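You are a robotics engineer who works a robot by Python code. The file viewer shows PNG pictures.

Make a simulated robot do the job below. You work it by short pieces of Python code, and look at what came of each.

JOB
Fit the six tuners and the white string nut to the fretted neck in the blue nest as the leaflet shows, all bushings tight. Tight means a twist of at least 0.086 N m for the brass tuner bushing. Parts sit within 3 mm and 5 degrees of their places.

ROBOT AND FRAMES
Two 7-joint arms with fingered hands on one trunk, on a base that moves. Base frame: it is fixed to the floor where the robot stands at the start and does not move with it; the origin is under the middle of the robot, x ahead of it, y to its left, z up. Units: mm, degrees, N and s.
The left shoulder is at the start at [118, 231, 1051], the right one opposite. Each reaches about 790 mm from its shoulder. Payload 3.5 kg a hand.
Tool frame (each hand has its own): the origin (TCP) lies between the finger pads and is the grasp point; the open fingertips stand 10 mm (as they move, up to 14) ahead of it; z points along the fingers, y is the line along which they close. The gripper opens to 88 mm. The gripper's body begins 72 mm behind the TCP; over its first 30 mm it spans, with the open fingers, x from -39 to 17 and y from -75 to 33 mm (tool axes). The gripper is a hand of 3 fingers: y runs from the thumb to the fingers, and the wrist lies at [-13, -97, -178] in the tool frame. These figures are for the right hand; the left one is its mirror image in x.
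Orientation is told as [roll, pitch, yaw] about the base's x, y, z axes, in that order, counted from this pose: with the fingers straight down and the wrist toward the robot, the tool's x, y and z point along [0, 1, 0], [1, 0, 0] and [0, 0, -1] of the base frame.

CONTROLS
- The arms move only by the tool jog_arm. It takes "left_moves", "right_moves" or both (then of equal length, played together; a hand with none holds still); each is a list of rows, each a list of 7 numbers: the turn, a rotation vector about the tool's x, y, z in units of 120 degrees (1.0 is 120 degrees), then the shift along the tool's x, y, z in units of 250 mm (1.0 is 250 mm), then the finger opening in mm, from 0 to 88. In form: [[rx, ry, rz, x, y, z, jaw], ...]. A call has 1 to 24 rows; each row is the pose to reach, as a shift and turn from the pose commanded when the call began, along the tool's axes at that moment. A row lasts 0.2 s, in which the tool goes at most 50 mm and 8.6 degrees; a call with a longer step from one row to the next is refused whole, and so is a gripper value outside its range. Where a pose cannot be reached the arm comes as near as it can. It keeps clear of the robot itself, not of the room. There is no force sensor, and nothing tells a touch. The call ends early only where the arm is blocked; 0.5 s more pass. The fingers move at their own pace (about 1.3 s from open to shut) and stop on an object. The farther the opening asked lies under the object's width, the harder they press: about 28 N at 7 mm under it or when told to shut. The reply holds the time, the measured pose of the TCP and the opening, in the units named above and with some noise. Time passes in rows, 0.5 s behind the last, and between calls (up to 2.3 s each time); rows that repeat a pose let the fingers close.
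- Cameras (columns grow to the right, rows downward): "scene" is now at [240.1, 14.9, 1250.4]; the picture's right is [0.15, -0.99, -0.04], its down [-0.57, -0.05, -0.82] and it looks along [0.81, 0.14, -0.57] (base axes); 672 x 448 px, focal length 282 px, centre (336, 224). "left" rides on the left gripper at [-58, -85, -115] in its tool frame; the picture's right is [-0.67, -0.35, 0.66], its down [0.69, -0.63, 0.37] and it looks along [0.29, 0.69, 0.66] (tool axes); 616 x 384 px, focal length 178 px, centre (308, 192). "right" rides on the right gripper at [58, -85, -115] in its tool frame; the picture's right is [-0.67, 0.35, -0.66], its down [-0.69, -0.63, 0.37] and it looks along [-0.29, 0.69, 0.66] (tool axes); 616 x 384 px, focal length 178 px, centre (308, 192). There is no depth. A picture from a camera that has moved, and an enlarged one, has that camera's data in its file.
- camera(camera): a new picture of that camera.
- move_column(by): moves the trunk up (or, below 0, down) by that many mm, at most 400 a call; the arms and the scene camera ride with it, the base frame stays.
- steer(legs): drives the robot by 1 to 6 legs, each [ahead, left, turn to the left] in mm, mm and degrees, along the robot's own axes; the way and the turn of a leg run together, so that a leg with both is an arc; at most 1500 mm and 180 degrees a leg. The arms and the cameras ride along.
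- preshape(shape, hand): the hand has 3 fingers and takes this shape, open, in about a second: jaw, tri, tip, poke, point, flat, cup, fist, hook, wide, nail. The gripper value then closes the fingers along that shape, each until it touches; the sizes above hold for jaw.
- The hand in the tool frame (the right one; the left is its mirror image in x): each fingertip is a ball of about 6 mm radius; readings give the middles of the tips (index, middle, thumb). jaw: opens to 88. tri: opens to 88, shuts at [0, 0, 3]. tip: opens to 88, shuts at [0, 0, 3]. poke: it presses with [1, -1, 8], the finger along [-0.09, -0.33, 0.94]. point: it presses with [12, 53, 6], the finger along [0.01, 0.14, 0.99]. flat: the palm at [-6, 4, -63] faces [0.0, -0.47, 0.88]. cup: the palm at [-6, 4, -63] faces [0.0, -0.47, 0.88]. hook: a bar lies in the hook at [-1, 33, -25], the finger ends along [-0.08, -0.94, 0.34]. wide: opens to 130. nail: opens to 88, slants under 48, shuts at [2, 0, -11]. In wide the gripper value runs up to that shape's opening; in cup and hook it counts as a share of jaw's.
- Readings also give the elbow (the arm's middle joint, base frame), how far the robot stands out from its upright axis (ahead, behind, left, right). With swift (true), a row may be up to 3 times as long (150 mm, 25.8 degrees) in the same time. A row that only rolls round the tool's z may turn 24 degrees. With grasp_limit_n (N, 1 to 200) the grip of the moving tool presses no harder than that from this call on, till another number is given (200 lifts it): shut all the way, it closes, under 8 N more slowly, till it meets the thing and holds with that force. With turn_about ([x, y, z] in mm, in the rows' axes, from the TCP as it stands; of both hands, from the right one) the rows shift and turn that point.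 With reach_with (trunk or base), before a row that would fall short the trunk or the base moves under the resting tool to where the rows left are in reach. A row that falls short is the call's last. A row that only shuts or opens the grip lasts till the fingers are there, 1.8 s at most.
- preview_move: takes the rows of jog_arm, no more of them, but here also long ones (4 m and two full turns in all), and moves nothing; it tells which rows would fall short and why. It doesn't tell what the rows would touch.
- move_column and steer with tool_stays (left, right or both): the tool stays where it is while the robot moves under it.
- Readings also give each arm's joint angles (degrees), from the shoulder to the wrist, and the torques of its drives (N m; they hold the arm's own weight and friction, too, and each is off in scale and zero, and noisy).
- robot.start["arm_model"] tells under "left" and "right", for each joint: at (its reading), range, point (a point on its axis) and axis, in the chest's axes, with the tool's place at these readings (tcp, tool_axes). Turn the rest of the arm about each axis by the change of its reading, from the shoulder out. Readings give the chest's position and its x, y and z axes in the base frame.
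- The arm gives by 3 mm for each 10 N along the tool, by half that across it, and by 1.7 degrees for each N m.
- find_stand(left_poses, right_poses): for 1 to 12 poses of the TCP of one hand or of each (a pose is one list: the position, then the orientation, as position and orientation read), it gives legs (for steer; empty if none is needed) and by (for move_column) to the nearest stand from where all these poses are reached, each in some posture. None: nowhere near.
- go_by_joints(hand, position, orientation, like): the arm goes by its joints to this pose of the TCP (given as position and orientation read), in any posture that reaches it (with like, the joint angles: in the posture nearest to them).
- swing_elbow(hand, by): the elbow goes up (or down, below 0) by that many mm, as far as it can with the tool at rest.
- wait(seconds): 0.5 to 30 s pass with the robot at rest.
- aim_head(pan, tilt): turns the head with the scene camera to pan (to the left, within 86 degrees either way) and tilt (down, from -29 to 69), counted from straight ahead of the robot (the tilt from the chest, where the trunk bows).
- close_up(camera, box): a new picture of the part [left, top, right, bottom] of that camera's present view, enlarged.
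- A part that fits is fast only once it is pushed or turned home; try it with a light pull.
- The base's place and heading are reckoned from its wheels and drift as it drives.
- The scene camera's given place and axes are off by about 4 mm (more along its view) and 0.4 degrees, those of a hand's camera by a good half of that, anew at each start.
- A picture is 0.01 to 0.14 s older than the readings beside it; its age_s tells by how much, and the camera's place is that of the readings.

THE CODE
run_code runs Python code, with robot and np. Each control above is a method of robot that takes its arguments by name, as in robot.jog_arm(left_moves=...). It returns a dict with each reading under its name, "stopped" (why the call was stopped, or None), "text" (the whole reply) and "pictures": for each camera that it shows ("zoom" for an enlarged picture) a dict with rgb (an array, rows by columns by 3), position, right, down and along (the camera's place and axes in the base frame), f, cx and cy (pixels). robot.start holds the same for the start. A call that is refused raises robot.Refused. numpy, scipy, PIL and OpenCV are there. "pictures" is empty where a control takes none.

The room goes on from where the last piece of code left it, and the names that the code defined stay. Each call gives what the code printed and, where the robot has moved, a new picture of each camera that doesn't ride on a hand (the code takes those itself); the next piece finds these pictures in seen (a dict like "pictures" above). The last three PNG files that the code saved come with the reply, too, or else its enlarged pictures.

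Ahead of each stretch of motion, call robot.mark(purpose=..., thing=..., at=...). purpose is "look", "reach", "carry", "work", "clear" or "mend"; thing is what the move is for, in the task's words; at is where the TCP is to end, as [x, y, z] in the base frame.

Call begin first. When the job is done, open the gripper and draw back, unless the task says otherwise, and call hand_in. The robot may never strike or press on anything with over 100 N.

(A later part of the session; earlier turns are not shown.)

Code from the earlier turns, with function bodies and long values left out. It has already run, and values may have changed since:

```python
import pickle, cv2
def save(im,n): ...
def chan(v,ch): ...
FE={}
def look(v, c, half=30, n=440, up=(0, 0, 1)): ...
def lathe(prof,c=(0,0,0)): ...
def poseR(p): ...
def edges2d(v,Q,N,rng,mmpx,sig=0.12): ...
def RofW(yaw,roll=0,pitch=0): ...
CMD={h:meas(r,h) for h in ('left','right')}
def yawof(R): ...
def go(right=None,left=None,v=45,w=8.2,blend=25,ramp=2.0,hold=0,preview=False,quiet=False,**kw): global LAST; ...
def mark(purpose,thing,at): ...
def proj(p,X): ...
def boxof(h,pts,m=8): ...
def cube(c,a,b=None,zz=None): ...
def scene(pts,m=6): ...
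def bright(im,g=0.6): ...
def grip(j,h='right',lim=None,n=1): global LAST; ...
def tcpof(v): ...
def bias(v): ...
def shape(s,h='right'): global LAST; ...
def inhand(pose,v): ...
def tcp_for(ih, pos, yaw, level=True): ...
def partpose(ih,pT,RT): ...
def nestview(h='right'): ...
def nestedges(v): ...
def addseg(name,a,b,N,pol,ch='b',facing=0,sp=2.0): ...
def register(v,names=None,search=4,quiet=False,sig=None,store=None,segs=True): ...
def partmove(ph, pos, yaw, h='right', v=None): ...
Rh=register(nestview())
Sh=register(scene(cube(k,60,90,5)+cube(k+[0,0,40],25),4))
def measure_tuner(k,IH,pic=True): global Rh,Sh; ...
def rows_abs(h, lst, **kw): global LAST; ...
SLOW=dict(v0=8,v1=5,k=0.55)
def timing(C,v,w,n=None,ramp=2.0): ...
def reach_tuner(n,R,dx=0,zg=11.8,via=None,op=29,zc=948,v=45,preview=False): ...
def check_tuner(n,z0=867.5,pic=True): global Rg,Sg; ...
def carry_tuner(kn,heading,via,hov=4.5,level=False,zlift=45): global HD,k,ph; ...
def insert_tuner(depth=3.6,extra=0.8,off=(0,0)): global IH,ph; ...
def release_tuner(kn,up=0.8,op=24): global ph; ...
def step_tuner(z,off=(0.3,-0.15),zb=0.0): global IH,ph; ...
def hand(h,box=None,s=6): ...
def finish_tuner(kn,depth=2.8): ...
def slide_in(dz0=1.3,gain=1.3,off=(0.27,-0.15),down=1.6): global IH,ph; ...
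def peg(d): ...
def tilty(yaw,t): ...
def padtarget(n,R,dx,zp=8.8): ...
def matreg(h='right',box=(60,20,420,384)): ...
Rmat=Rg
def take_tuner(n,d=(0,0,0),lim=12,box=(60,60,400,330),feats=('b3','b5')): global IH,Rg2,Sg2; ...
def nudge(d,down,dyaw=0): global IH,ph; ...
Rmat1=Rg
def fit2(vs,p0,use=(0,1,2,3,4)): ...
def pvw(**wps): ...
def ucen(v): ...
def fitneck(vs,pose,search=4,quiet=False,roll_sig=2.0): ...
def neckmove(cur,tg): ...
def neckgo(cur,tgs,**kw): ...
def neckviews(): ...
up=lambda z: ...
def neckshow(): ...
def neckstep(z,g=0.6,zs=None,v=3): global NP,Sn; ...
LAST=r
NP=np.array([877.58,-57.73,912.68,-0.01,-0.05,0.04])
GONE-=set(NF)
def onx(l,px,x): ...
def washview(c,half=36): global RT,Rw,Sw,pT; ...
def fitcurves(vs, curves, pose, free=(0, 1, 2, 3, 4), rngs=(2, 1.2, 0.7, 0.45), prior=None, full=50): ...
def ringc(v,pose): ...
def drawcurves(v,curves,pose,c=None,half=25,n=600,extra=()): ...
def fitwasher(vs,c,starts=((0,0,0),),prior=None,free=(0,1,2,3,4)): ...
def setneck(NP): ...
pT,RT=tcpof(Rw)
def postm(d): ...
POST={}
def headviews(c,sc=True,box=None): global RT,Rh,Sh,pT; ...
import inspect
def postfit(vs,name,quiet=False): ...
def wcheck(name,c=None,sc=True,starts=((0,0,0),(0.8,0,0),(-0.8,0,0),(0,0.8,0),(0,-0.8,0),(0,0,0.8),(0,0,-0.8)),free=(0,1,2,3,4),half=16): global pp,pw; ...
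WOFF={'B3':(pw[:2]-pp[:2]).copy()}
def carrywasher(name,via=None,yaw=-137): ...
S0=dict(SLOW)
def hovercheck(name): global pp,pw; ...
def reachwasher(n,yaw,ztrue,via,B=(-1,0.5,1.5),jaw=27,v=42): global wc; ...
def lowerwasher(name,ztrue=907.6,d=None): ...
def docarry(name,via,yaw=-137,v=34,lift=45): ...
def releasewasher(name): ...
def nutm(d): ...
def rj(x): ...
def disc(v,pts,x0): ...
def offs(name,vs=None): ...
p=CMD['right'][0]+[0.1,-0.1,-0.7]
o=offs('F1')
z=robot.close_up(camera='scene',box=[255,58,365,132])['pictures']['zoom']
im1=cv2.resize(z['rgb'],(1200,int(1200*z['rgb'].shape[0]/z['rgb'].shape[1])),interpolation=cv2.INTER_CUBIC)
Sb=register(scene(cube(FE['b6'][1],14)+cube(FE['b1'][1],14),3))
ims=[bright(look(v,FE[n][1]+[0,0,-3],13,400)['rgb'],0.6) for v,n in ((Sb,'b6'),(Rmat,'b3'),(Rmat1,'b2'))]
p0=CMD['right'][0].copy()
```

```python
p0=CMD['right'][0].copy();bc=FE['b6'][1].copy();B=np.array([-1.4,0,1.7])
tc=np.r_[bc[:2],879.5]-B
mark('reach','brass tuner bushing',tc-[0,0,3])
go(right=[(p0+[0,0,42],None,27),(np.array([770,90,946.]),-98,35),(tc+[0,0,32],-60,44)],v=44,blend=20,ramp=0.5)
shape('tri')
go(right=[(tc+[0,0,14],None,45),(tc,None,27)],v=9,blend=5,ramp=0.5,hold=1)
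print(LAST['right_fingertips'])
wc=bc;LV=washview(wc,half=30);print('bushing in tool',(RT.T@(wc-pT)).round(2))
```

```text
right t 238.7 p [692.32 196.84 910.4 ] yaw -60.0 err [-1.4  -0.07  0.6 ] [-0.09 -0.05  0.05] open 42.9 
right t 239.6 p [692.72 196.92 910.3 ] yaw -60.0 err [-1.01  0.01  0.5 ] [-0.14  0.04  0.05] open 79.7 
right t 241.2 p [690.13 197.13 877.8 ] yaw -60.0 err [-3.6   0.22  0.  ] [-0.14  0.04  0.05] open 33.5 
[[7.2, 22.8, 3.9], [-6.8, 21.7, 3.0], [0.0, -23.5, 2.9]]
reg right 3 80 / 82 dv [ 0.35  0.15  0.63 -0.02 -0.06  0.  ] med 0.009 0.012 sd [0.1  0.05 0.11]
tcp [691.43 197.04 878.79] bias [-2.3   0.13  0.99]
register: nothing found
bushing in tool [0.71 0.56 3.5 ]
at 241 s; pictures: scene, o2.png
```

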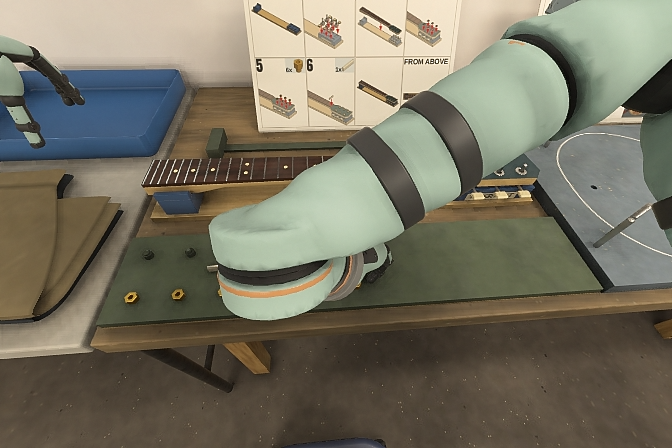

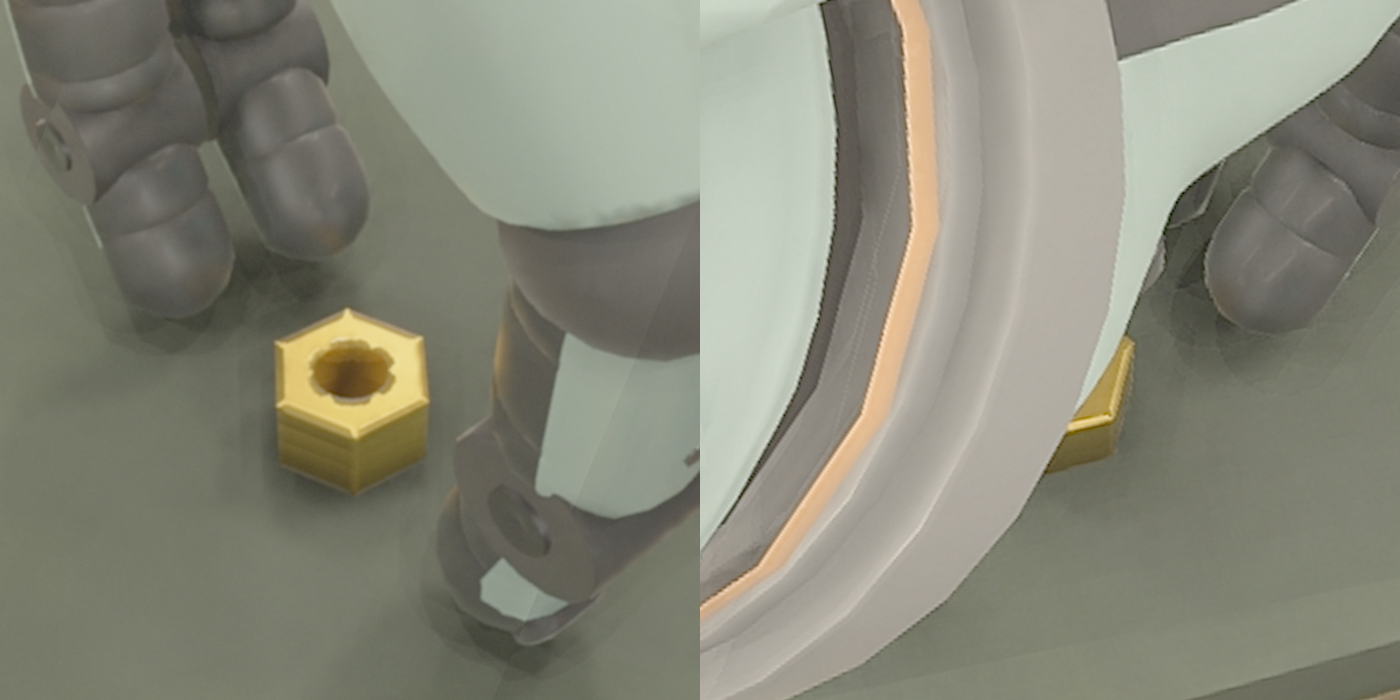

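```python
p=CMD['right'][0]+[0.6,-0.3,-2.4]
mark('reach','brass tuner bushing',p)
rows_abs('right',[(p,None,24)])
grip(0,lim=10)
GONE.add('b6')
Rw=register(hand('right',[40,0,400,384]));pT,RT=tcpof(Rw);print('tcp',pT.round(2),'bias',bias(Rw)[0].round(2),'bushing in tool',(RT.T@(wc-pT)).round(2))
save(bright(look(Rw,wc,22,800)['rgb'],0.6),'o.png')
```

```text
right t 242.0 p [692.77 196.62 875.2 ] yaw -60.0 err [-1.55  0.01 -0.2 ] [-0.09 -0.05  0.05] open 23.6 
right t 242.7 p [692.77 196.62 875.7 ] yaw -60.0 err [-1.55  0.01  0.3 ] [0.   0.   0.05] open 5.4 
[[8.4, 8.8, 3.7], [-7.4, 10.0, 4.4], [0.4, -12.3, 3.0]]
reg right 3 78 / 79 dv [-0.48  0.45  0.5  -0.09  0.02 -0.  ] med 0.013 0.013 sd [0.1  0.05 0.11]
tcp [692.35 197.14 877.06] bias [-1.97  0.53  1.66] bushing in tool [-0.14  0.18  1.77]
at 243 s; pictures: scene, o.png
```

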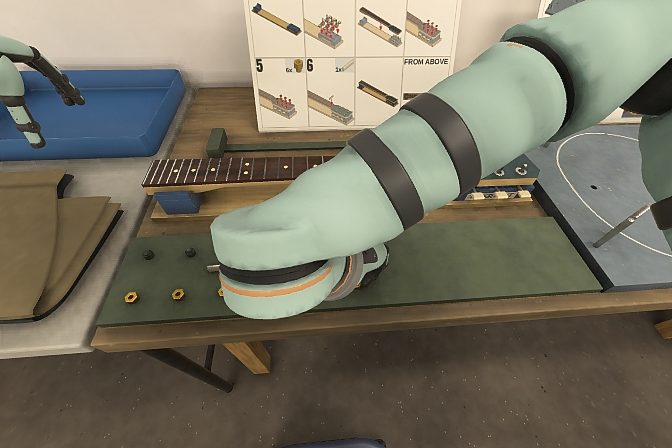

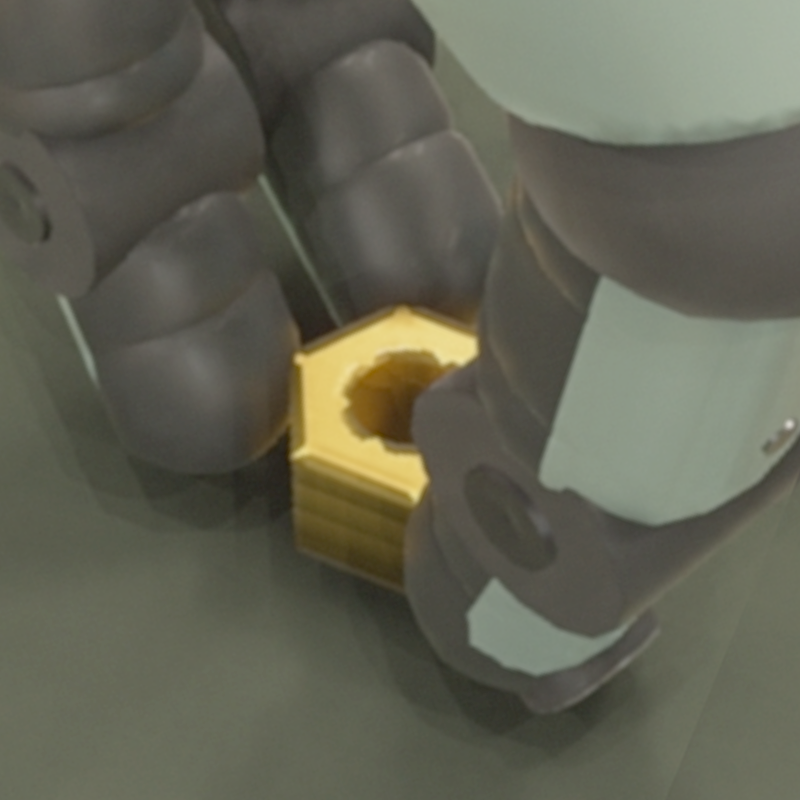

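```python
p0=CMD['right'][0].copy();INB=np.array([0.2,0.0,1.8]);BH=np.array([-1.8,0.3,1.5])
YS=5
tc=np.r_[POST['B3'][:2]+[0.4,0.1],954.0]-RofW(YS)@INB-BH
mark('carry','brass tuner bushing',tc-[0,0,28])
wps=[(p0+[0,0,45],None,0),(np.array([790,50,965.]),-35,0),(tc+[0,0,14],YS,0),(tc,YS,0)]
SLOW['v0']=4
try: go(right=wps,v=38,blend=15,ramp=0.5)
finally: SLOW.update(S0)
print(LAST['right_fingertips'])
c=np.r_[POST['B3'][:2],945.]
headviews(c)
save(np.hstack([bright(look(v,c+[0,0,-8],32,700)['rgb'],0.6) for v in (Rh,Sh)]),'o.png');print(pT)
```

```text
right t 246.9 p [899.6 -97.3 955.7] yaw 4.8 err [-2.21  0.67  1.4 ] [-0.19 -0.12 -0.15] open 6.1 
[[8.0, 6.0, 2.2], [-8.6, 8.2, 2.4], [-0.1, -9.4, 1.0]]
reg right 0 138 / 173 dv [ 1.01  1.01 -0.29  0.    0.02 -0.04] med 0.000 0.028 sd [0.18 0.26 0.2 ]
bias [[-0.48, 1.27, 1.35], [-0.19, -0.1, -0.19]]
reg scene 2 104 / 130 dv [ 0.93 -0.23  0.41  0.01  0.1   0.01] med 0.018 0.053 sd [0.29 0.33 0.34]
[901.32991733 -96.6954202  955.65269759]
at 247 s; pictures: scene, o.png
```

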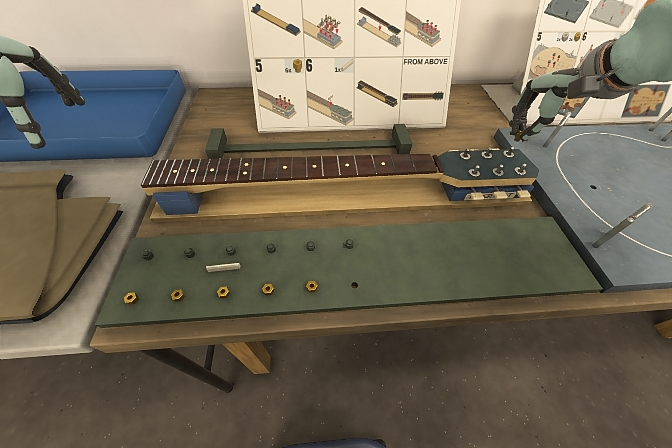

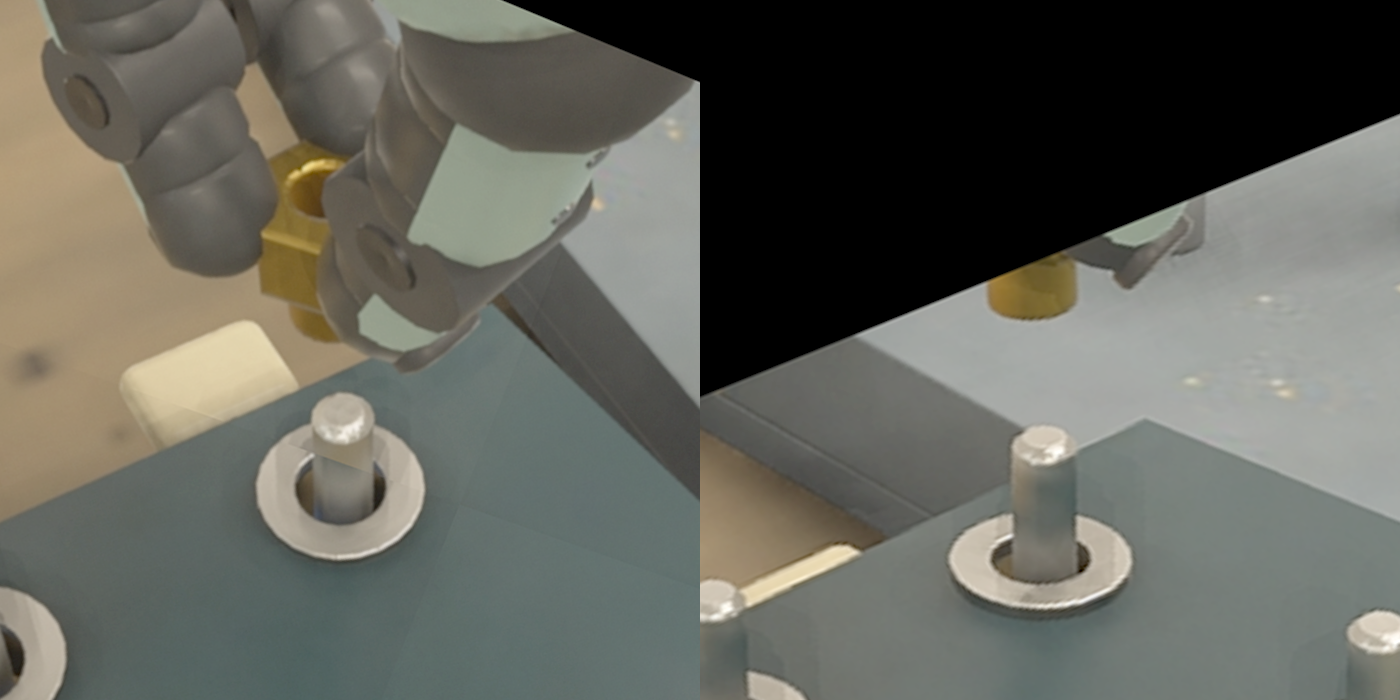

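```python
def bviews(c,sc=True):
    global Rh,Sh,pT,RT
    pts=cube(NP[:3]+[0,5,0],40,85,0.1)+cube(c,18,18,18);b=boxof('right',pts,3)
    Rh=register(hand('right',[max(b[0],40),b[1],min(b[2],460),b[3]]));pT,RT=tcpof(Rh);print('bias',np.round(bias(Rh),2).tolist())
    if sc: Sh=register(scene(cube(NP[:3]+[0,5,5],40,85,12)+cube(FE['d7'][1],6)+cube(c,20,20,22),3))
c=pT+RT@INB
bviews(c)
save(np.hstack([bright(look(v,c+[0,0,-8],18,800)['rgb'],0.6) for v in (Rh,Sh)]),'o.png');print(pT,c)
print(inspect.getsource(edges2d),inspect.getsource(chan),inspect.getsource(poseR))
```

```text
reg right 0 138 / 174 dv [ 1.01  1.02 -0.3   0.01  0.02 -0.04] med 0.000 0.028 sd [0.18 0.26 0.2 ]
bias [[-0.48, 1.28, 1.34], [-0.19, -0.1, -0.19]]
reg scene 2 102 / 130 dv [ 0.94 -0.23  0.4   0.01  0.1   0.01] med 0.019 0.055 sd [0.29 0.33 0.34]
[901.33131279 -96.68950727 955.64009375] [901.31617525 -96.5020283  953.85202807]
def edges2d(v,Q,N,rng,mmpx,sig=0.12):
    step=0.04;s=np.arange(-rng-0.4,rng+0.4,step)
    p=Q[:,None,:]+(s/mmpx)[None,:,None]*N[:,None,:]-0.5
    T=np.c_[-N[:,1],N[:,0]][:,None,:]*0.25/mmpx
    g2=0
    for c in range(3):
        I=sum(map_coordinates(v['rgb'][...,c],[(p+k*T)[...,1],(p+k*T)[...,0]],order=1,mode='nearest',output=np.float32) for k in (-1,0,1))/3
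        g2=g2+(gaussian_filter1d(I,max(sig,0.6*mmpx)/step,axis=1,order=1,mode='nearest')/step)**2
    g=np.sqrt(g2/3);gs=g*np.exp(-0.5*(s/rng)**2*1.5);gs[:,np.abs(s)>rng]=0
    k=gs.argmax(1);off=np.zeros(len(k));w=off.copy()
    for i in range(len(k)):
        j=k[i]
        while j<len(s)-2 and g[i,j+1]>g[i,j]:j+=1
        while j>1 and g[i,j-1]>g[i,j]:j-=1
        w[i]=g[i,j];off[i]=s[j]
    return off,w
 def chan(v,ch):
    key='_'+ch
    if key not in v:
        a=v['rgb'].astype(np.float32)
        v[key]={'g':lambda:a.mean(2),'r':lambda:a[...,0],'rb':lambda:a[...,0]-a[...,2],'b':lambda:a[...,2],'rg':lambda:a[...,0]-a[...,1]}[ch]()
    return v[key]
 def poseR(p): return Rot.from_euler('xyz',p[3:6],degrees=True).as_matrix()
at 247 s; pictures: o.png
```

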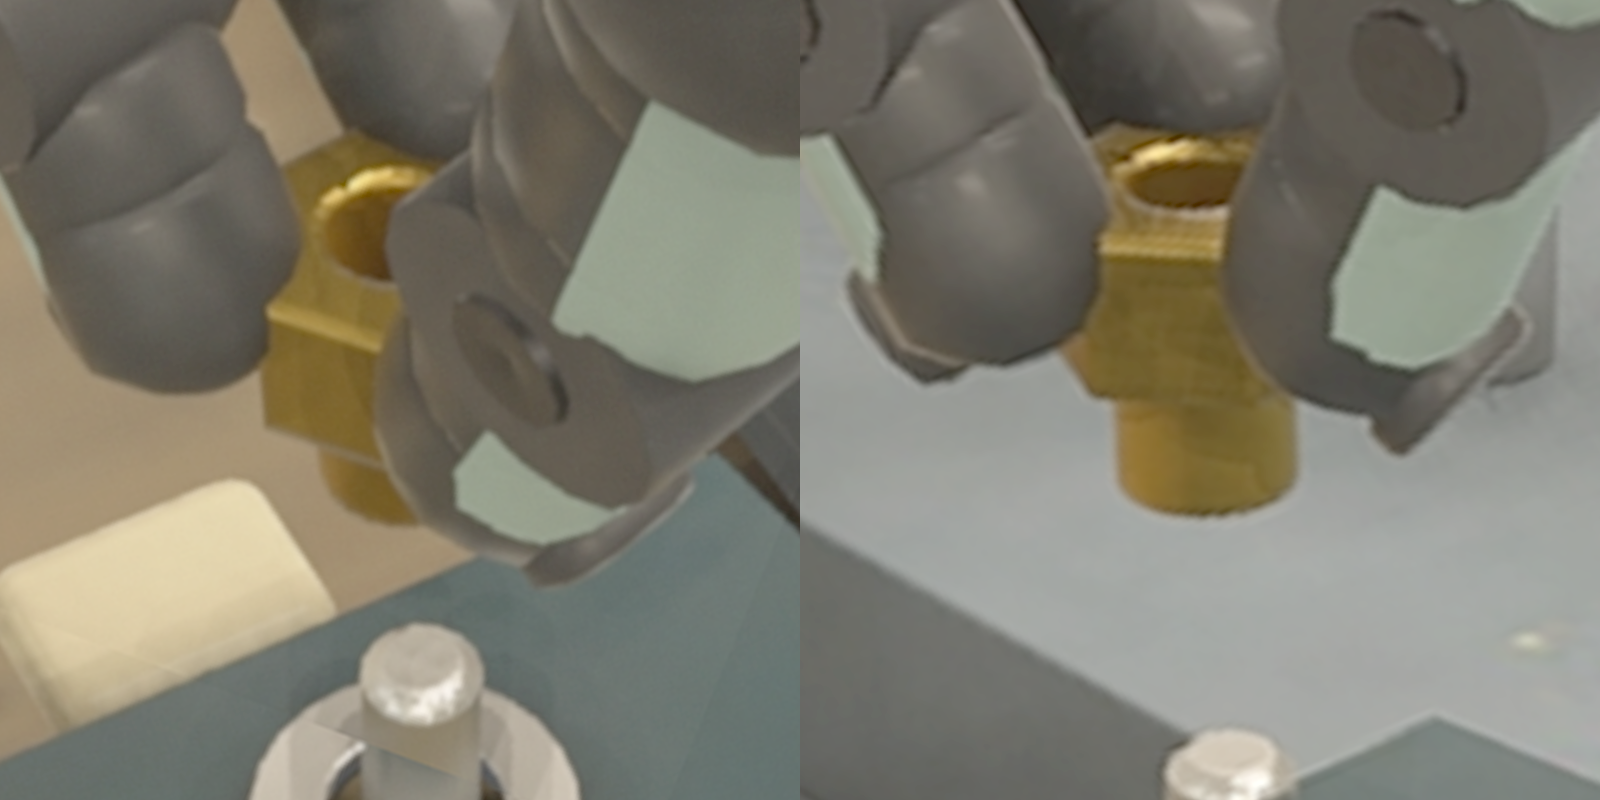

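```python
DB=dict(H=8.0,Lt=7.0,rt=4.1,rb=3.3,af=13.0)
def bushc(v,pose,d=None):
    d=d or DB;R=poseR(pose);cam=R.T@(v['position']-pose[:3]);P=[];T=[];h=d['af']/2;H=d['H']
    ns=[np.array([np.cos(a),np.sin(a),0]) for a in np.radians(np.arange(6)*60)];fac=[n@(cam-n*h)>0 for n in ns]
    for k,n in enumerate(ns):
        t=np.array([-n[1],n[0],0])
        for s in np.linspace(-3,3,9):
            if not fac[k]: P.append(n*(h-0.1)+t*s+[0,0,-0.1]);T.append(t)
            else:
                P.append(n*(h-0.1)+t*s+[0,0,-H+0.1]);T.append(t)
        if fac[k]!=fac[(k+1)%6]:
            for z in np.linspace(-0.9,-H+0.9,9):P.append(n*(h-0.04)+t*(h-0.04)*np.tan(np.pi/6)+[0,0,z]);T.append([0,0,1])
    for a in np.radians(np.arange(0,360,12)):
        P.append([d['rb']*np.cos(a),d['rb']*np.sin(a),-0.25]);T.append([-np.sin(a),np.cos(a),0])
    a0=np.arctan2(cam[1],cam[0]);el=cam[2]/np.hypot(*cam[:2]);zb=-H-d['Lt']
    if not pose_hide_tube[0]:
        for a in a0+np.radians(np.arange(-72,73,9)):
            P.append([(d['rt']-0.15)*np.cos(a),(d['rt']-0.15)*np.sin(a),zb+0.1]);T.append([-np.sin(a),np.cos(a),0])
        ztop=-H-5.4*el-0.2
        for sg in (1,-1):
            for z in np.arange(zb+0.6,ztop,0.5):P.append([d['rt']*np.cos(a0+sg*np.pi/2),d['rt']*np.sin(a0+sg*np.pi/2),z]);T.append([0,0,1])
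    return np.array(P,float),np.array(T,float)
pose_hide_tube=[False]
def goldmask(v,c):
    a=cv2.GaussianBlur(v['rgb'],(0,0),1.0).astype(np.float32);g=((a[...,0]-a[...,2])/(a[...,0]+8)>0.5)&(a[...,0]>25)
    mm=((c-v['position'])@v['along'])/v['f'];dist=cv2.distanceTransform((~g).astype(np.uint8),cv2.DIST_L2,3)*mm
    v['gold']=g;v['gdist']=dist
    v['mask']=lambda q,dist=dist:dist[q[:,1].astype(int),q[:,0].astype(int)]>0.7
def fitbush(vs,p0,starts=((0,0,0,0),),free=(0,1,2,3,4,5),prior=None,quiet=False):
    for v in vs: goldmask(v,p0[:3])
    out=[]
    for s in starts:
        p=np.array(p0,float);p[:3]+=s[:3];p[5]+=s[3]
        p,_=fitcurves(vs,bushc,p,free=[f for f in free if f in (0,1,2,5)],rngs=(1.5,1.0),prior=prior,full=30)
        p,sc=fitcurves(vs,bushc,p,free=free,rngs=(1.0,0.6,0.4),prior=prior,full=30)
        n=[int((~v['mask'](proj(v,bushc(v,p)[0]@poseR(p).T+p[:3]))).sum()) for v in vs]
        out.append((float(np.dot(sc,n)),p,sc))
    for v in vs: v.pop('mask')
    out.sort(key=lambda x:-x[0])
    if not quiet:
        for o in out[:3]:print('bush',o[1].round(2),o[2],round(o[0],1))
    return out[0][1]
y=RT[:,1];c=pT+RT@np.array([0,1.5,1.8])
pb=fitbush([Rh,Sh],np.r_[c,0,0,5],starts=[(a,b,z,r) for a,b in ((0,0),(1,0),(-1,0),(0,1),(0,-1)) for z in (0,1) for r in (0,10,-10)])
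save(np.hstack([drawcurves(v,bushc,pb,c=pb[:3]+[0,0,-6],half=14,n=700) for v in (Rh,Sh)]),'o.png');print(RT.T@(pb[:3]-pT))
```

```text
bush [901.7  -96.8  956.74   0.9    2.88   5.3 ] [0.76, 0.7] 98.6
bush [901.82 -96.86 956.59   0.86   3.12   5.17] [0.77, 0.67] 97.4
bush [901.65 -96.77 956.77   1.03   2.76   7.07] [0.79, 0.67] 96.4
[-0.14062086  0.35991295 -1.09863542]
at 247 s; pictures: o.png
```

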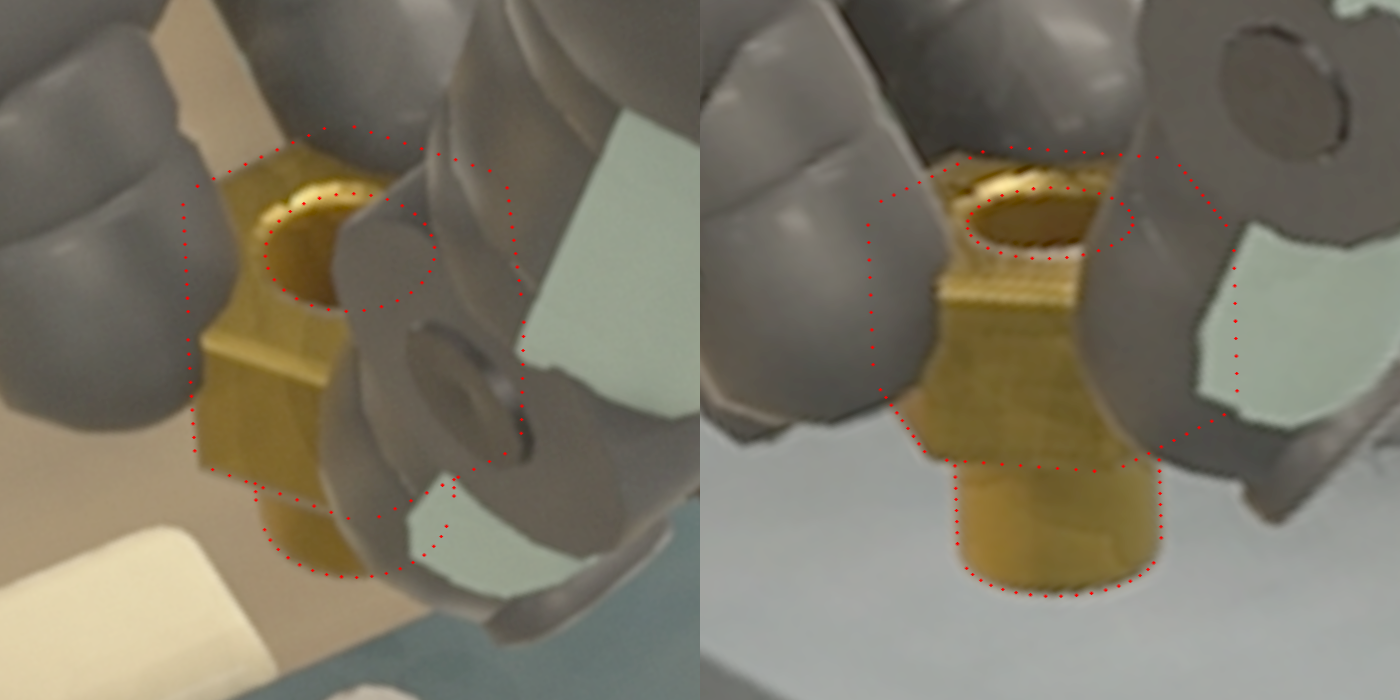

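```python
PT={'B3':(899.98,-97.52),'B2':(899.8,-57.47),'B1':(899.53,-17.52),'F3':(855.97,-97.4),'F2':(855.53,-57.47),'F1':(855.4,-17.65)}
PT={k:np.r_[v,927.55] for k,v in PT.items()}
def anchor(v,name,quiet=False):
    pm=lambda d:[lathe([(3.0,-10),(3.0,-1.2),(1.8,0)])]
    best=None;ray_=PT[name]-v['position'];ray_/=np.linalg.norm(ray_)
    # silhouette of the post's sides and top only (its foot is not an edge)
    def pc(v,pose):
        cam=v['position']-pose[:3];a0=np.arctan2(cam[1],cam[0]);P=[];T=[]
        for sg in (1,-1):
            for z in np.arange(-10,-1.4,0.6):P.append([3*np.cos(a0+sg*np.pi/2),3*np.sin(a0+sg*np.pi/2),z]);T.append([0,0,1])
        el=np.degrees(np.arctan2(cam[2],np.hypot(*cam[:2])))
        r_,z_=(2.95,-1.2) if el>45 else (1.85,0)
        for a in a0+np.pi+np.radians(np.arange(-50,51,7)):P.append([r_*np.cos(a),r_*np.sin(a),z_]);T.append([-np.sin(a),np.cos(a),0])
        return np.array(P,float),np.array(T,float)
    q,sc=fitcurves([v],pc,np.r_[PT[name],0,0,0],free=(0,1),rngs=(1.2,0.7,0.45),full=30)
    w,sw=fitcurves([v],ringc,np.r_[PT[name][:2]+WOFF[name],914.35,0,0,0],free=(0,1),rngs=(1.2,0.7,0.45))
    if not quiet: print(v['cam'],'post',(q[:2]-PT[name][:2]).round(2),sc,'washer',(w[:2]-PT[name][:2]).round(2),sw,'stored',WOFF[name].round(2))
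    return q[:3]-PT[name],w
for v in (Rh,Sh): d,w=anchor(v,'B3')
```

```text
right post [0.06 0.49] [0.91] washer [0.34 0.65] [0.87] stored [0.44 0.12]
scene post [ 0.39 -0.02] [0.89] washer [0.5  0.33] [0.88] stored [0.44 0.12]
at 247 s; pictures: none, as the robot has not moved
```

```python
def anchorall(name,vs,post=True):
    for v in vs:
        d,w=anchor(v,name);dw=np.r_[w[:2]-PT[name][:2]-WOFF[name],0]
        v['position']=v['position']-((0.6*d+0.4*dw) if post else dw)
def breport(name):
    R=poseR(pb);tip=pb[:3]+R@[0,0,-DB['H']-DB['Lt']];p,Rr=tcpof(Rh)
    print('top',pb[:3].round(2),'tilt',pb[3:5].round(1),'hexyaw %.1f'%pb[5],'| tip',tip.round(2),'tip-post',(tip-PT[name]).round(2),'| inhand',(Rr.T@(pb[:3]-p)).round(2),'rel yaw %.1f'%((pb[5]-yawof(Rr)+30)%60-30));return tip
def bshow(vs=None,half=14,n=600,dz=-6):
    save(np.hstack([drawcurves(v,bushc,pb,c=pb[:3]+[0,0,dz],half=half,n=n) for v in (vs or (Rh,Sh))]),'o.png')
anchorall('B3',(Rh,Sh))
for Lt,H,rt in ((7,8,4.1),(6.8,8,4.05),(7,7.8,4.05),(6.5,8,4.05),(7,8,4.0)):
    DB.update(Lt=Lt,H=H,rt=rt)
    pb=fitbush([Rh,Sh],pb,starts=[(0,0,0,0),(0.5,-0.4,-0.5,0),(-0.5,0.4,0.5,0)]);tip=breport('B3')
bshow()
```

```text
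right post [0.06 0.49] [0.91] washer [0.34 0.65] [0.87] stored [0.44 0.12]
scene post [ 0.39 -0.02] [0.89] washer [0.5  0.33] [0.88] stored [0.44 0.12]
bush [902.15 -97.52 956.21   1.11   3.08   5.04] [0.75, 0.68] 98.4
bush [902.11 -97.48 956.26   1.23   3.02   7.73] [0.79, 0.66] 97.2
bush [902.11 -97.47 956.26   1.18   2.99   7.57] [0.78, 0.66] 96.6
top [902.15 -97.52 956.21] tilt [1.1 3.1] hexyaw 5.0 | tip [901.32 -97.3  941.24] tip-post [ 1.34  0.22 13.69] | inhand [-0.4   0.79 -0.57] rel yaw 0.2
bush [902.24 -97.58 956.06   1.94   3.97   5.49] [0.8, 0.68] 101.4
bush [902.24 -97.58 956.06   1.94   3.97   5.62] [0.8, 0.68] 101.4
bush [902.24 -97.58 956.06   1.94   3.97   5.57] [0.81, 0.67] 101.1
top [902.24 -97.58 956.06] tilt [1.9 4. ] hexyaw 5.5 | tip [901.17 -97.18 941.3 ] tip-post [ 1.19  0.34 13.75] | inhand [-0.46  0.87 -0.41] rel yaw 0.7
bush [902.34 -97.55 955.99   1.74   4.14   7.17] [0.78, 0.66] 99.2
bush [902.35 -97.55 955.99   1.68   4.16   7.07] [0.76, 0.66] 98.1
bush [902.34 -97.54 955.99   1.67   4.15   7.17] [0.76, 0.65] 97.3
top [902.34 -97.55 955.99] tilt [1.7 4.1] hexyaw 7.2 | tip [901.22 -97.23 941.24] tip-post [ 1.24  0.29 13.69] | inhand [-0.44  0.97 -0.35] rel yaw 2.4
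bush [902.41 -97.7  955.81   3.     5.09   6.1 ] [0.79, 0.58] 92.2
bush [902.4  -97.69 955.83   3.01   5.02   6.36] [0.76, 0.59] 91.9
bush [902.43 -97.7  955.79   2.93   5.12   5.98] [0.77, 0.58] 91.1
top [902.41 -97.7  955.81] tilt [3.  5.1] hexyaw 6.1 | tip [901.05 -97.08 941.39] tip-post [ 1.07  0.44 13.84] | inhand [-0.59  1.03 -0.17] rel yaw 1.3
bush [902.15 -97.49 956.21   1.6    3.4    7.43] [0.78, 0.67] 98.5
bush [902.18 -97.51 956.19   1.55   3.55   6.26] [0.77, 0.67] 98.0
bush [902.19 -97.53 956.18   1.62   3.52   6.52] [0.77, 0.66] 97.1
top [902.15 -97.49 956.21] tilt [1.6 3.4] hexyaw 7.4 | tip [901.22 -97.19 941.25] tip-post [ 1.24  0.33 13.7 ] | inhand [-0.36  0.79 -0.57] rel yaw 2.6
at 247 s; pictures: o.png
```

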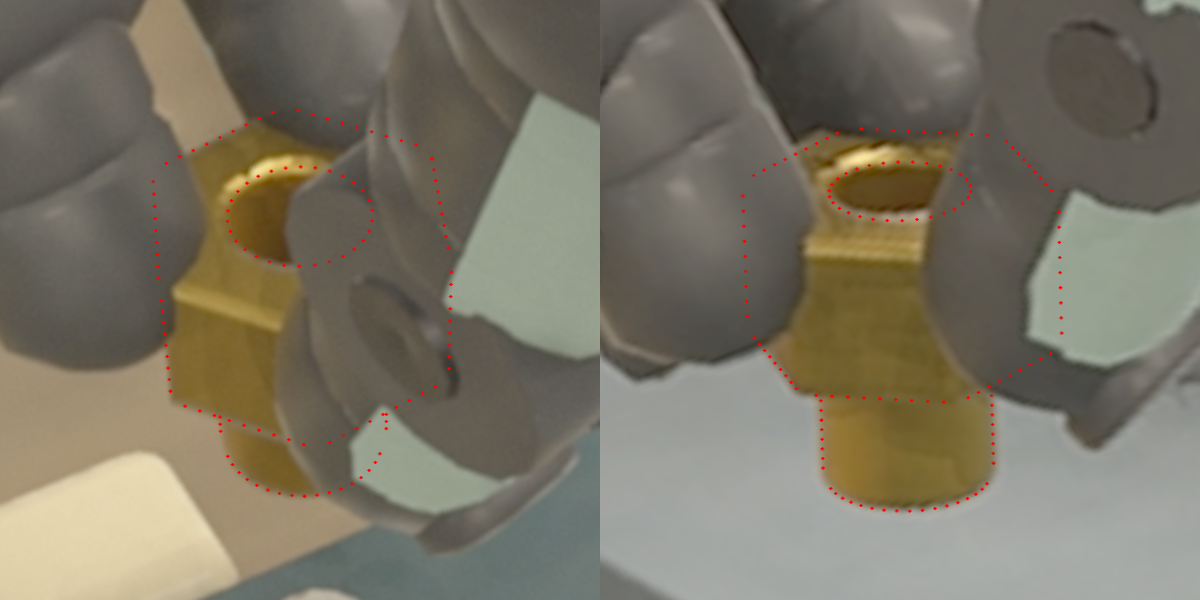

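```python
DB.update(Lt=7.0,H=8.0,rt=4.05)
p0=CMD['right'][0].copy();d=np.array([-1.0,-0.3,0])
mark('carry','brass tuner bushing',p0+d-[0,0,30])
rows_abs('right',[(p0+d+[0,0,-z],None,0) for z in (5,10,13,15.5,18,20)])
def bcheck(name,c,post=False,starts=None,sc=True):
    global pb
    bviews(c[:3],sc);vs=[Rh,Sh] if sc else [Rh]
    anchorall(name,vs,post=post)
    pb=fitbush(vs,c,starts=starts or [(a,b,z,0) for a,b in ((0,0),(0.7,0),(-0.7,0),(0,0.7),(0,-0.7)) for z in (-1,0,1)]);tip=breport(name);bshow(vs,half=17,dz=-9);return tip
tip=bcheck('B3',np.r_[PT['B3'][:2]+[0.3,0],936.2,0.5,1.5,5]);print(LAST['right_fingertips'])
```

```text
right t 248.3 p [899.96 -99.17 936.9 ] yaw 4.8 err [-0.86 -0.9   2.6 ] [-0.19 -0.12 -0.15] open 6.1 
reg right 0 132 / 157 dv [ 0.91  1.94 -1.14  0.02  0.04 -0.02] med 0.000 0.025 sd [0.15 0.25 0.2 ]
bias [[-0.31, 0.9, 1.3], [-0.17, -0.08, -0.17]]
reg scene 2 110 / 128 dv [ 1.   -0.27  0.35  0.01  0.11  0.01] med 0.020 0.062 sd [0.29 0.33 0.34]
right post [0.64 0.66] [0.3] washer [0.34 0.6 ] [0.71] stored [0.44 0.12]
scene post [ 0.86 -0.47] [0.23] washer [0.49 0.36] [0.85] stored [0.44 0.12]
bush [900.95 -98.19 936.54   3.51   4.75   4.42] [0.75, 0.56] 88.9
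bush [900.9  -98.16 936.48   3.17   4.23   4.16] [0.73, 0.53] 85.6
bush [901.06 -98.25 936.45   3.97   4.76   7.09] [0.75, 0.51] 85.3
top [900.95 -98.19 936.54] tilt [3.5 4.8] hexyaw 4.4 | tip [899.64 -97.37 921.62] tip-post [-0.34  0.15 -5.93] | inhand [-0.37  0.32 -0.94] rel yaw -0.4
[[8.0, 6.0, 2.2], [-8.6, 8.2, 2.4], [-0.1, -9.4, 1.0]]
at 248 s; pictures: scene, o.png
```

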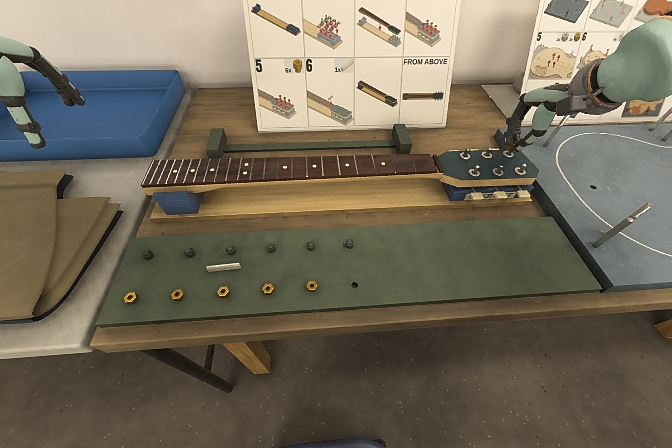

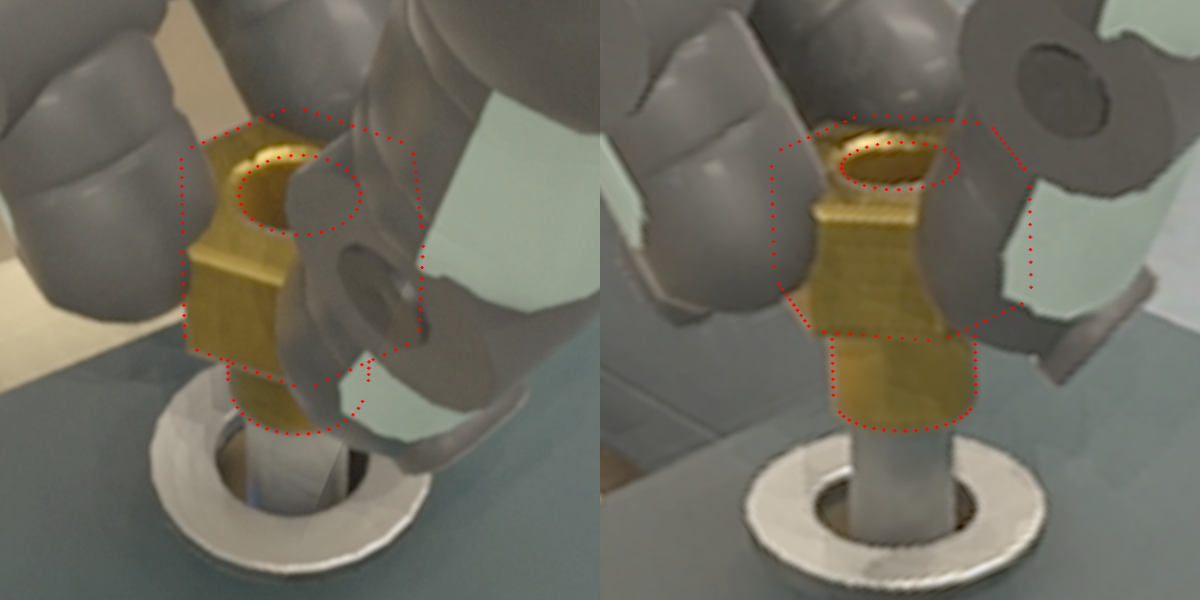

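```python
p0=CMD['right'][0].copy();d=np.array([-0.5,0.3,0])
rows_abs('right',[(p0+d+[0,0,-z],None,0) for z in (3.5,6.5,8.5,10.5)])
pose_hide_tube[0]=True
tip=bcheck('B3',np.r_[PT['B3'][:2],926.0,0,0,5]);print(LAST['right_fingertips'])
```

```text
right t 249.5 p [898.91 -96.92 927.7 ] yaw 4.8 err [-1.4   1.04  3.9 ] [-0.28 -0.23 -0.15] open 6.2 
reg right 0 128 / 154 dv [ 0.7   1.18 -0.8   0.05  0.03 -0.03] med 0.000 0.019 sd [0.14 0.24 0.21]
bias [[-0.96, 1.11, 3.81], [-0.23, -0.2, -0.18]]
reg scene 2 115 / 127 dv [ 0.97 -0.24  0.41  0.01  0.11  0.  ] med 0.020 0.056 sd [0.28 0.33 0.34]
right post [-0.07 -0.8 ] [0.38] washer [0.15 0.57] [0.39] stored [0.44 0.12]
scene post [0.08 0.09] [0.4] washer [0.22 0.52] [0.67] stored [0.44 0.12]
bush [898.67 -94.38 929.12  -3.99  14.24   2.68] [0.55, 0.58] 52.2
bush [898.49 -94.53 929.13  -1.1   10.21   8.14] [0.54, 0.52] 47.0
bush [902.63 -98.82 921.92   0.65  -0.28   2.8 ] [0.52, 0.52] 46.3
top [898.67 -94.38 929.12] tilt [-4.  14.2] hexyaw 2.7 | tip [895.04 -95.6  914.61] tip-post [ -4.94   1.92 -12.94] | inhand [ 2.98 -0.71 -1.52] rel yaw -2.1
[[8.0, 6.0, 2.2], [-8.6, 8.2, 2.4], [-0.1, -9.4, 1.0]]
at 249 s; pictures: scene, o.png
```

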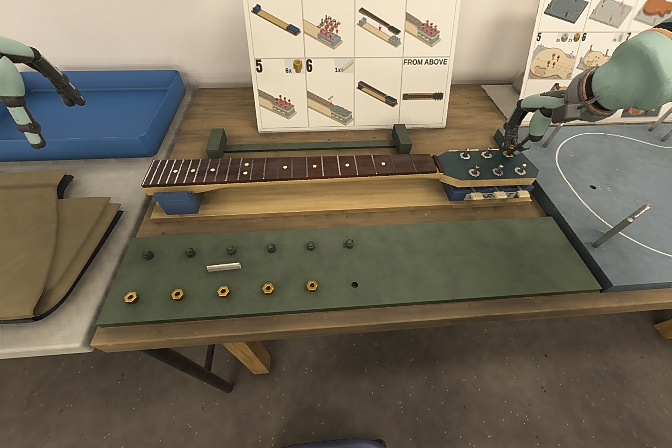

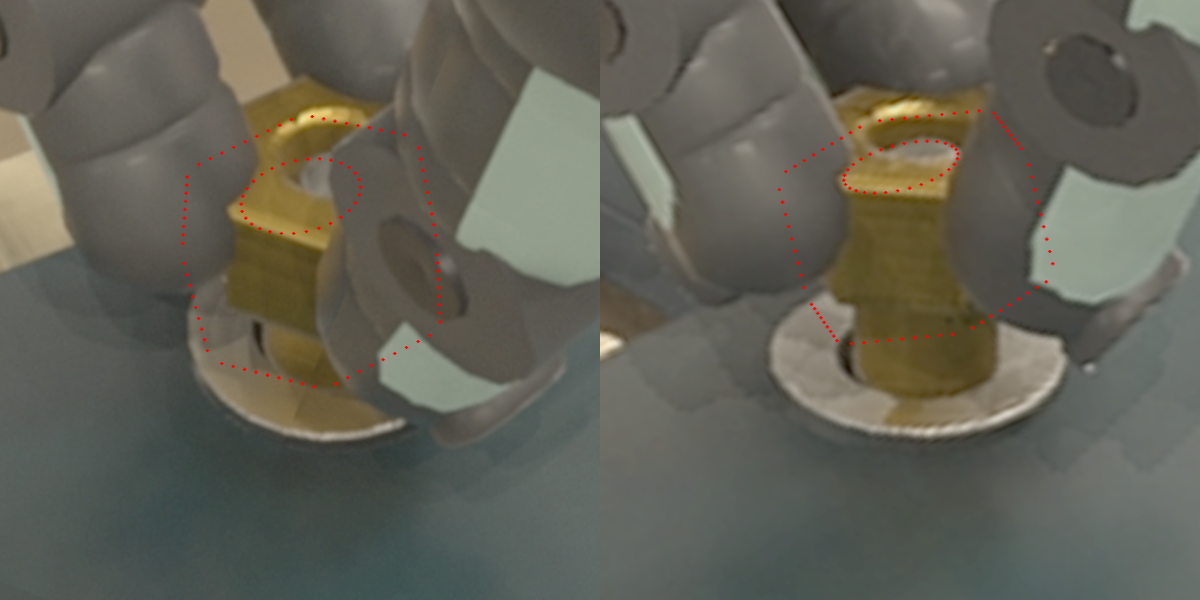

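```python
def onpost(name):
    def pr(p): return np.r_[(p[:2]-PT[name][:2])/0.25*0.3,p[3:5]/1.5*0.3]
    return pr
pose_hide_tube[0]=False;DB['Lt']=6.3
pb=fitbush([Rh,Sh],np.r_[PT['B3'][:2],929,0,0,5],starts=[(0,0,z,r) for z in (-1,0,1) for r in (-6,0,6)],prior=onpost('B3'));DB['Lt']=7.0
breport('B3');bshow(half=12,n=750,dz=-9)
```

```text
bush [899.98 -97.6  929.17   1.21   0.64   4.76] [0.55, 0.45] 62.7
bush [899.98 -97.59 929.17   1.24   0.64   4.81] [0.53, 0.45] 61.6
bush [899.99 -97.59 929.16   1.23   0.63   4.98] [0.53, 0.42] 60.3
top [899.98 -97.6  929.17] tilt [1.2 0.6] hexyaw 4.8 | tip [899.79 -97.29 914.17] tip-post [ -0.19   0.23 -13.38] | inhand [-0.33  0.33 -1.55] rel yaw -0.1
at 249 s; pictures: o.png
```

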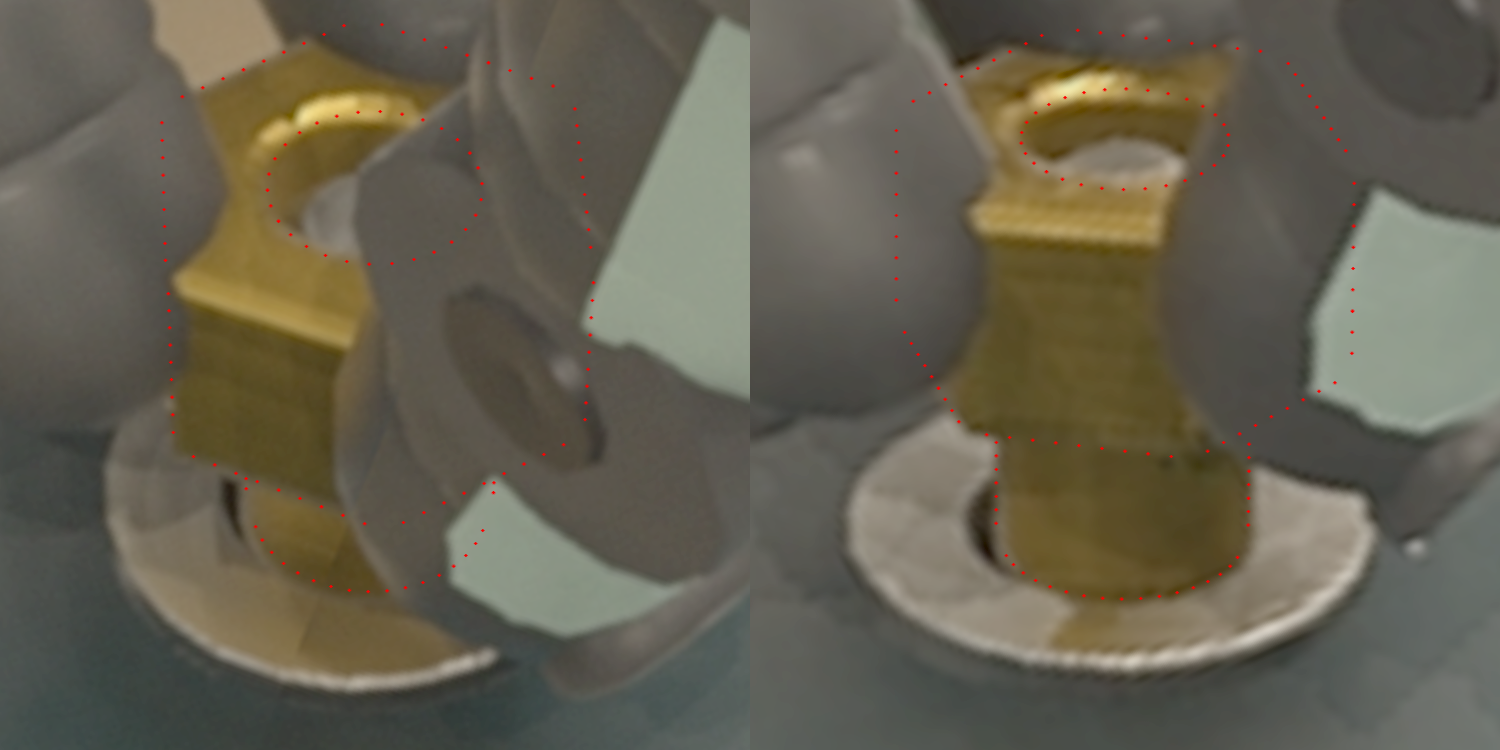

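```python
def BIASY(y): return np.array([np.interp(y,[-170,-137,5],[-2.4,-2.3,-0.7]),np.interp(y,[-170,-137,5],[0.5,0.6,1.0]),0])
def axpose(name,y,z,inh,extra=(0,0)):
    R=RofW(y);p=np.r_[PT[name][:2]+extra,0]-R@np.r_[inh[:2],0]-BIASY(y);p[2]=z;return p,R
def turn(name,y1,z1,inh,jaw=0,step=14,extra=(0,0),hold=0,**kw):
    p0,R0=CMD['right'];y0=yawof(R0);y0=y0-360 if y0>90 else y0;n=max(1,int(np.ceil(abs(y1-y0)/step)))
    e0=p0-axpose(name,y0,p0[2],inh,extra)[0];rows=[]
    for k in range(1,n+1):
        t=k/n;p,R=axpose(name,y0+(y1-y0)*t,p0[2]+(z1-p0[2])*t,inh,extra)
        rows.append((p+e0*max(0,1-k/min(n,2)),R,jaw))
    return rows+[rows[-1]]*hold
inh=np.array([-0.3,0.4])
print(CMD['right'][0],axpose('B3',5,923.8,inh)[0])
rows=turn('B3',-35,CMD['right'][0][2]+0.5,inh,step=8,extra=(0.5,0.6))
mark('work','brass tuner bushing',rows[-1][0])
rows_abs('right',rows)
def bcheck(name,z,hy,sc=True,zs=(-1,0,1),rs=(-8,0,8),show=True):
    global pb
    c=np.r_[PT[name][:2],z];bviews(c,sc);vs=[Rh,Sh] if sc else [Rh]
    pose_hide_tube[0]=True
    pb=fitbush(vs,np.r_[c,0,0,hy],starts=[(0,0,a,b) for a in zs for b in rs],prior=onpost(name));tip=breport(name)
    if show: bshow(vs,half=14,n=700,dz=-6)
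    return tip
tip=bcheck('B3',928,-35,zs=(-2,-1,0,1,2));print(LAST['right_fingertips'])
```

```text
[900.31071051 -97.96695217 923.8       ] [900.2553754  -98.25600389 923.8       ]
right t 251.1 p [899.46 -97.63 924.7 ] yaw -35.3 err [-2.02 -0.3   0.4 ] [ 0.22 -0.03 -0.35] open 6.6 
reg right 0 119 / 123 dv [-0.    0.73 -1.06  0.    0.01  0.1 ] med 0.000 0.035 sd [0.19 0.2  0.1 ]
bias [[-1.27, 0.74, -0.55], [0.22, -0.03, -0.25]]
reg scene 2 78 / 129 dv [ 0.66 -0.09  0.17  0.01  0.07  0.  ] med 0.023 0.052 sd [0.33 0.33 0.34]
bush [900.04 -97.52 925.9    0.35  -0.07 -32.09] [0.55, 0.39] 22.8
bush [900.06 -97.51 925.88   0.42  -0.14 -30.4 ] [0.54, 0.39] 22.0
bush [900.08 -97.49 925.87   0.56  -0.21 -26.85] [0.51, 0.57] 21.6
top [900.04 -97.52 925.9 ] tilt [ 0.4 -0.1] hexyaw -32.1 | tip [900.1  -97.45 910.9 ] tip-post [  0.12   0.07 -16.65] | inhand [-0.85  0.4  -2.16] rel yaw 3.2
[[8.0, 6.0, 2.2], [-8.6, 8.2, 2.4], [-0.1, -9.4, 1.0]]
at 251 s; pictures: scene, o.png
```

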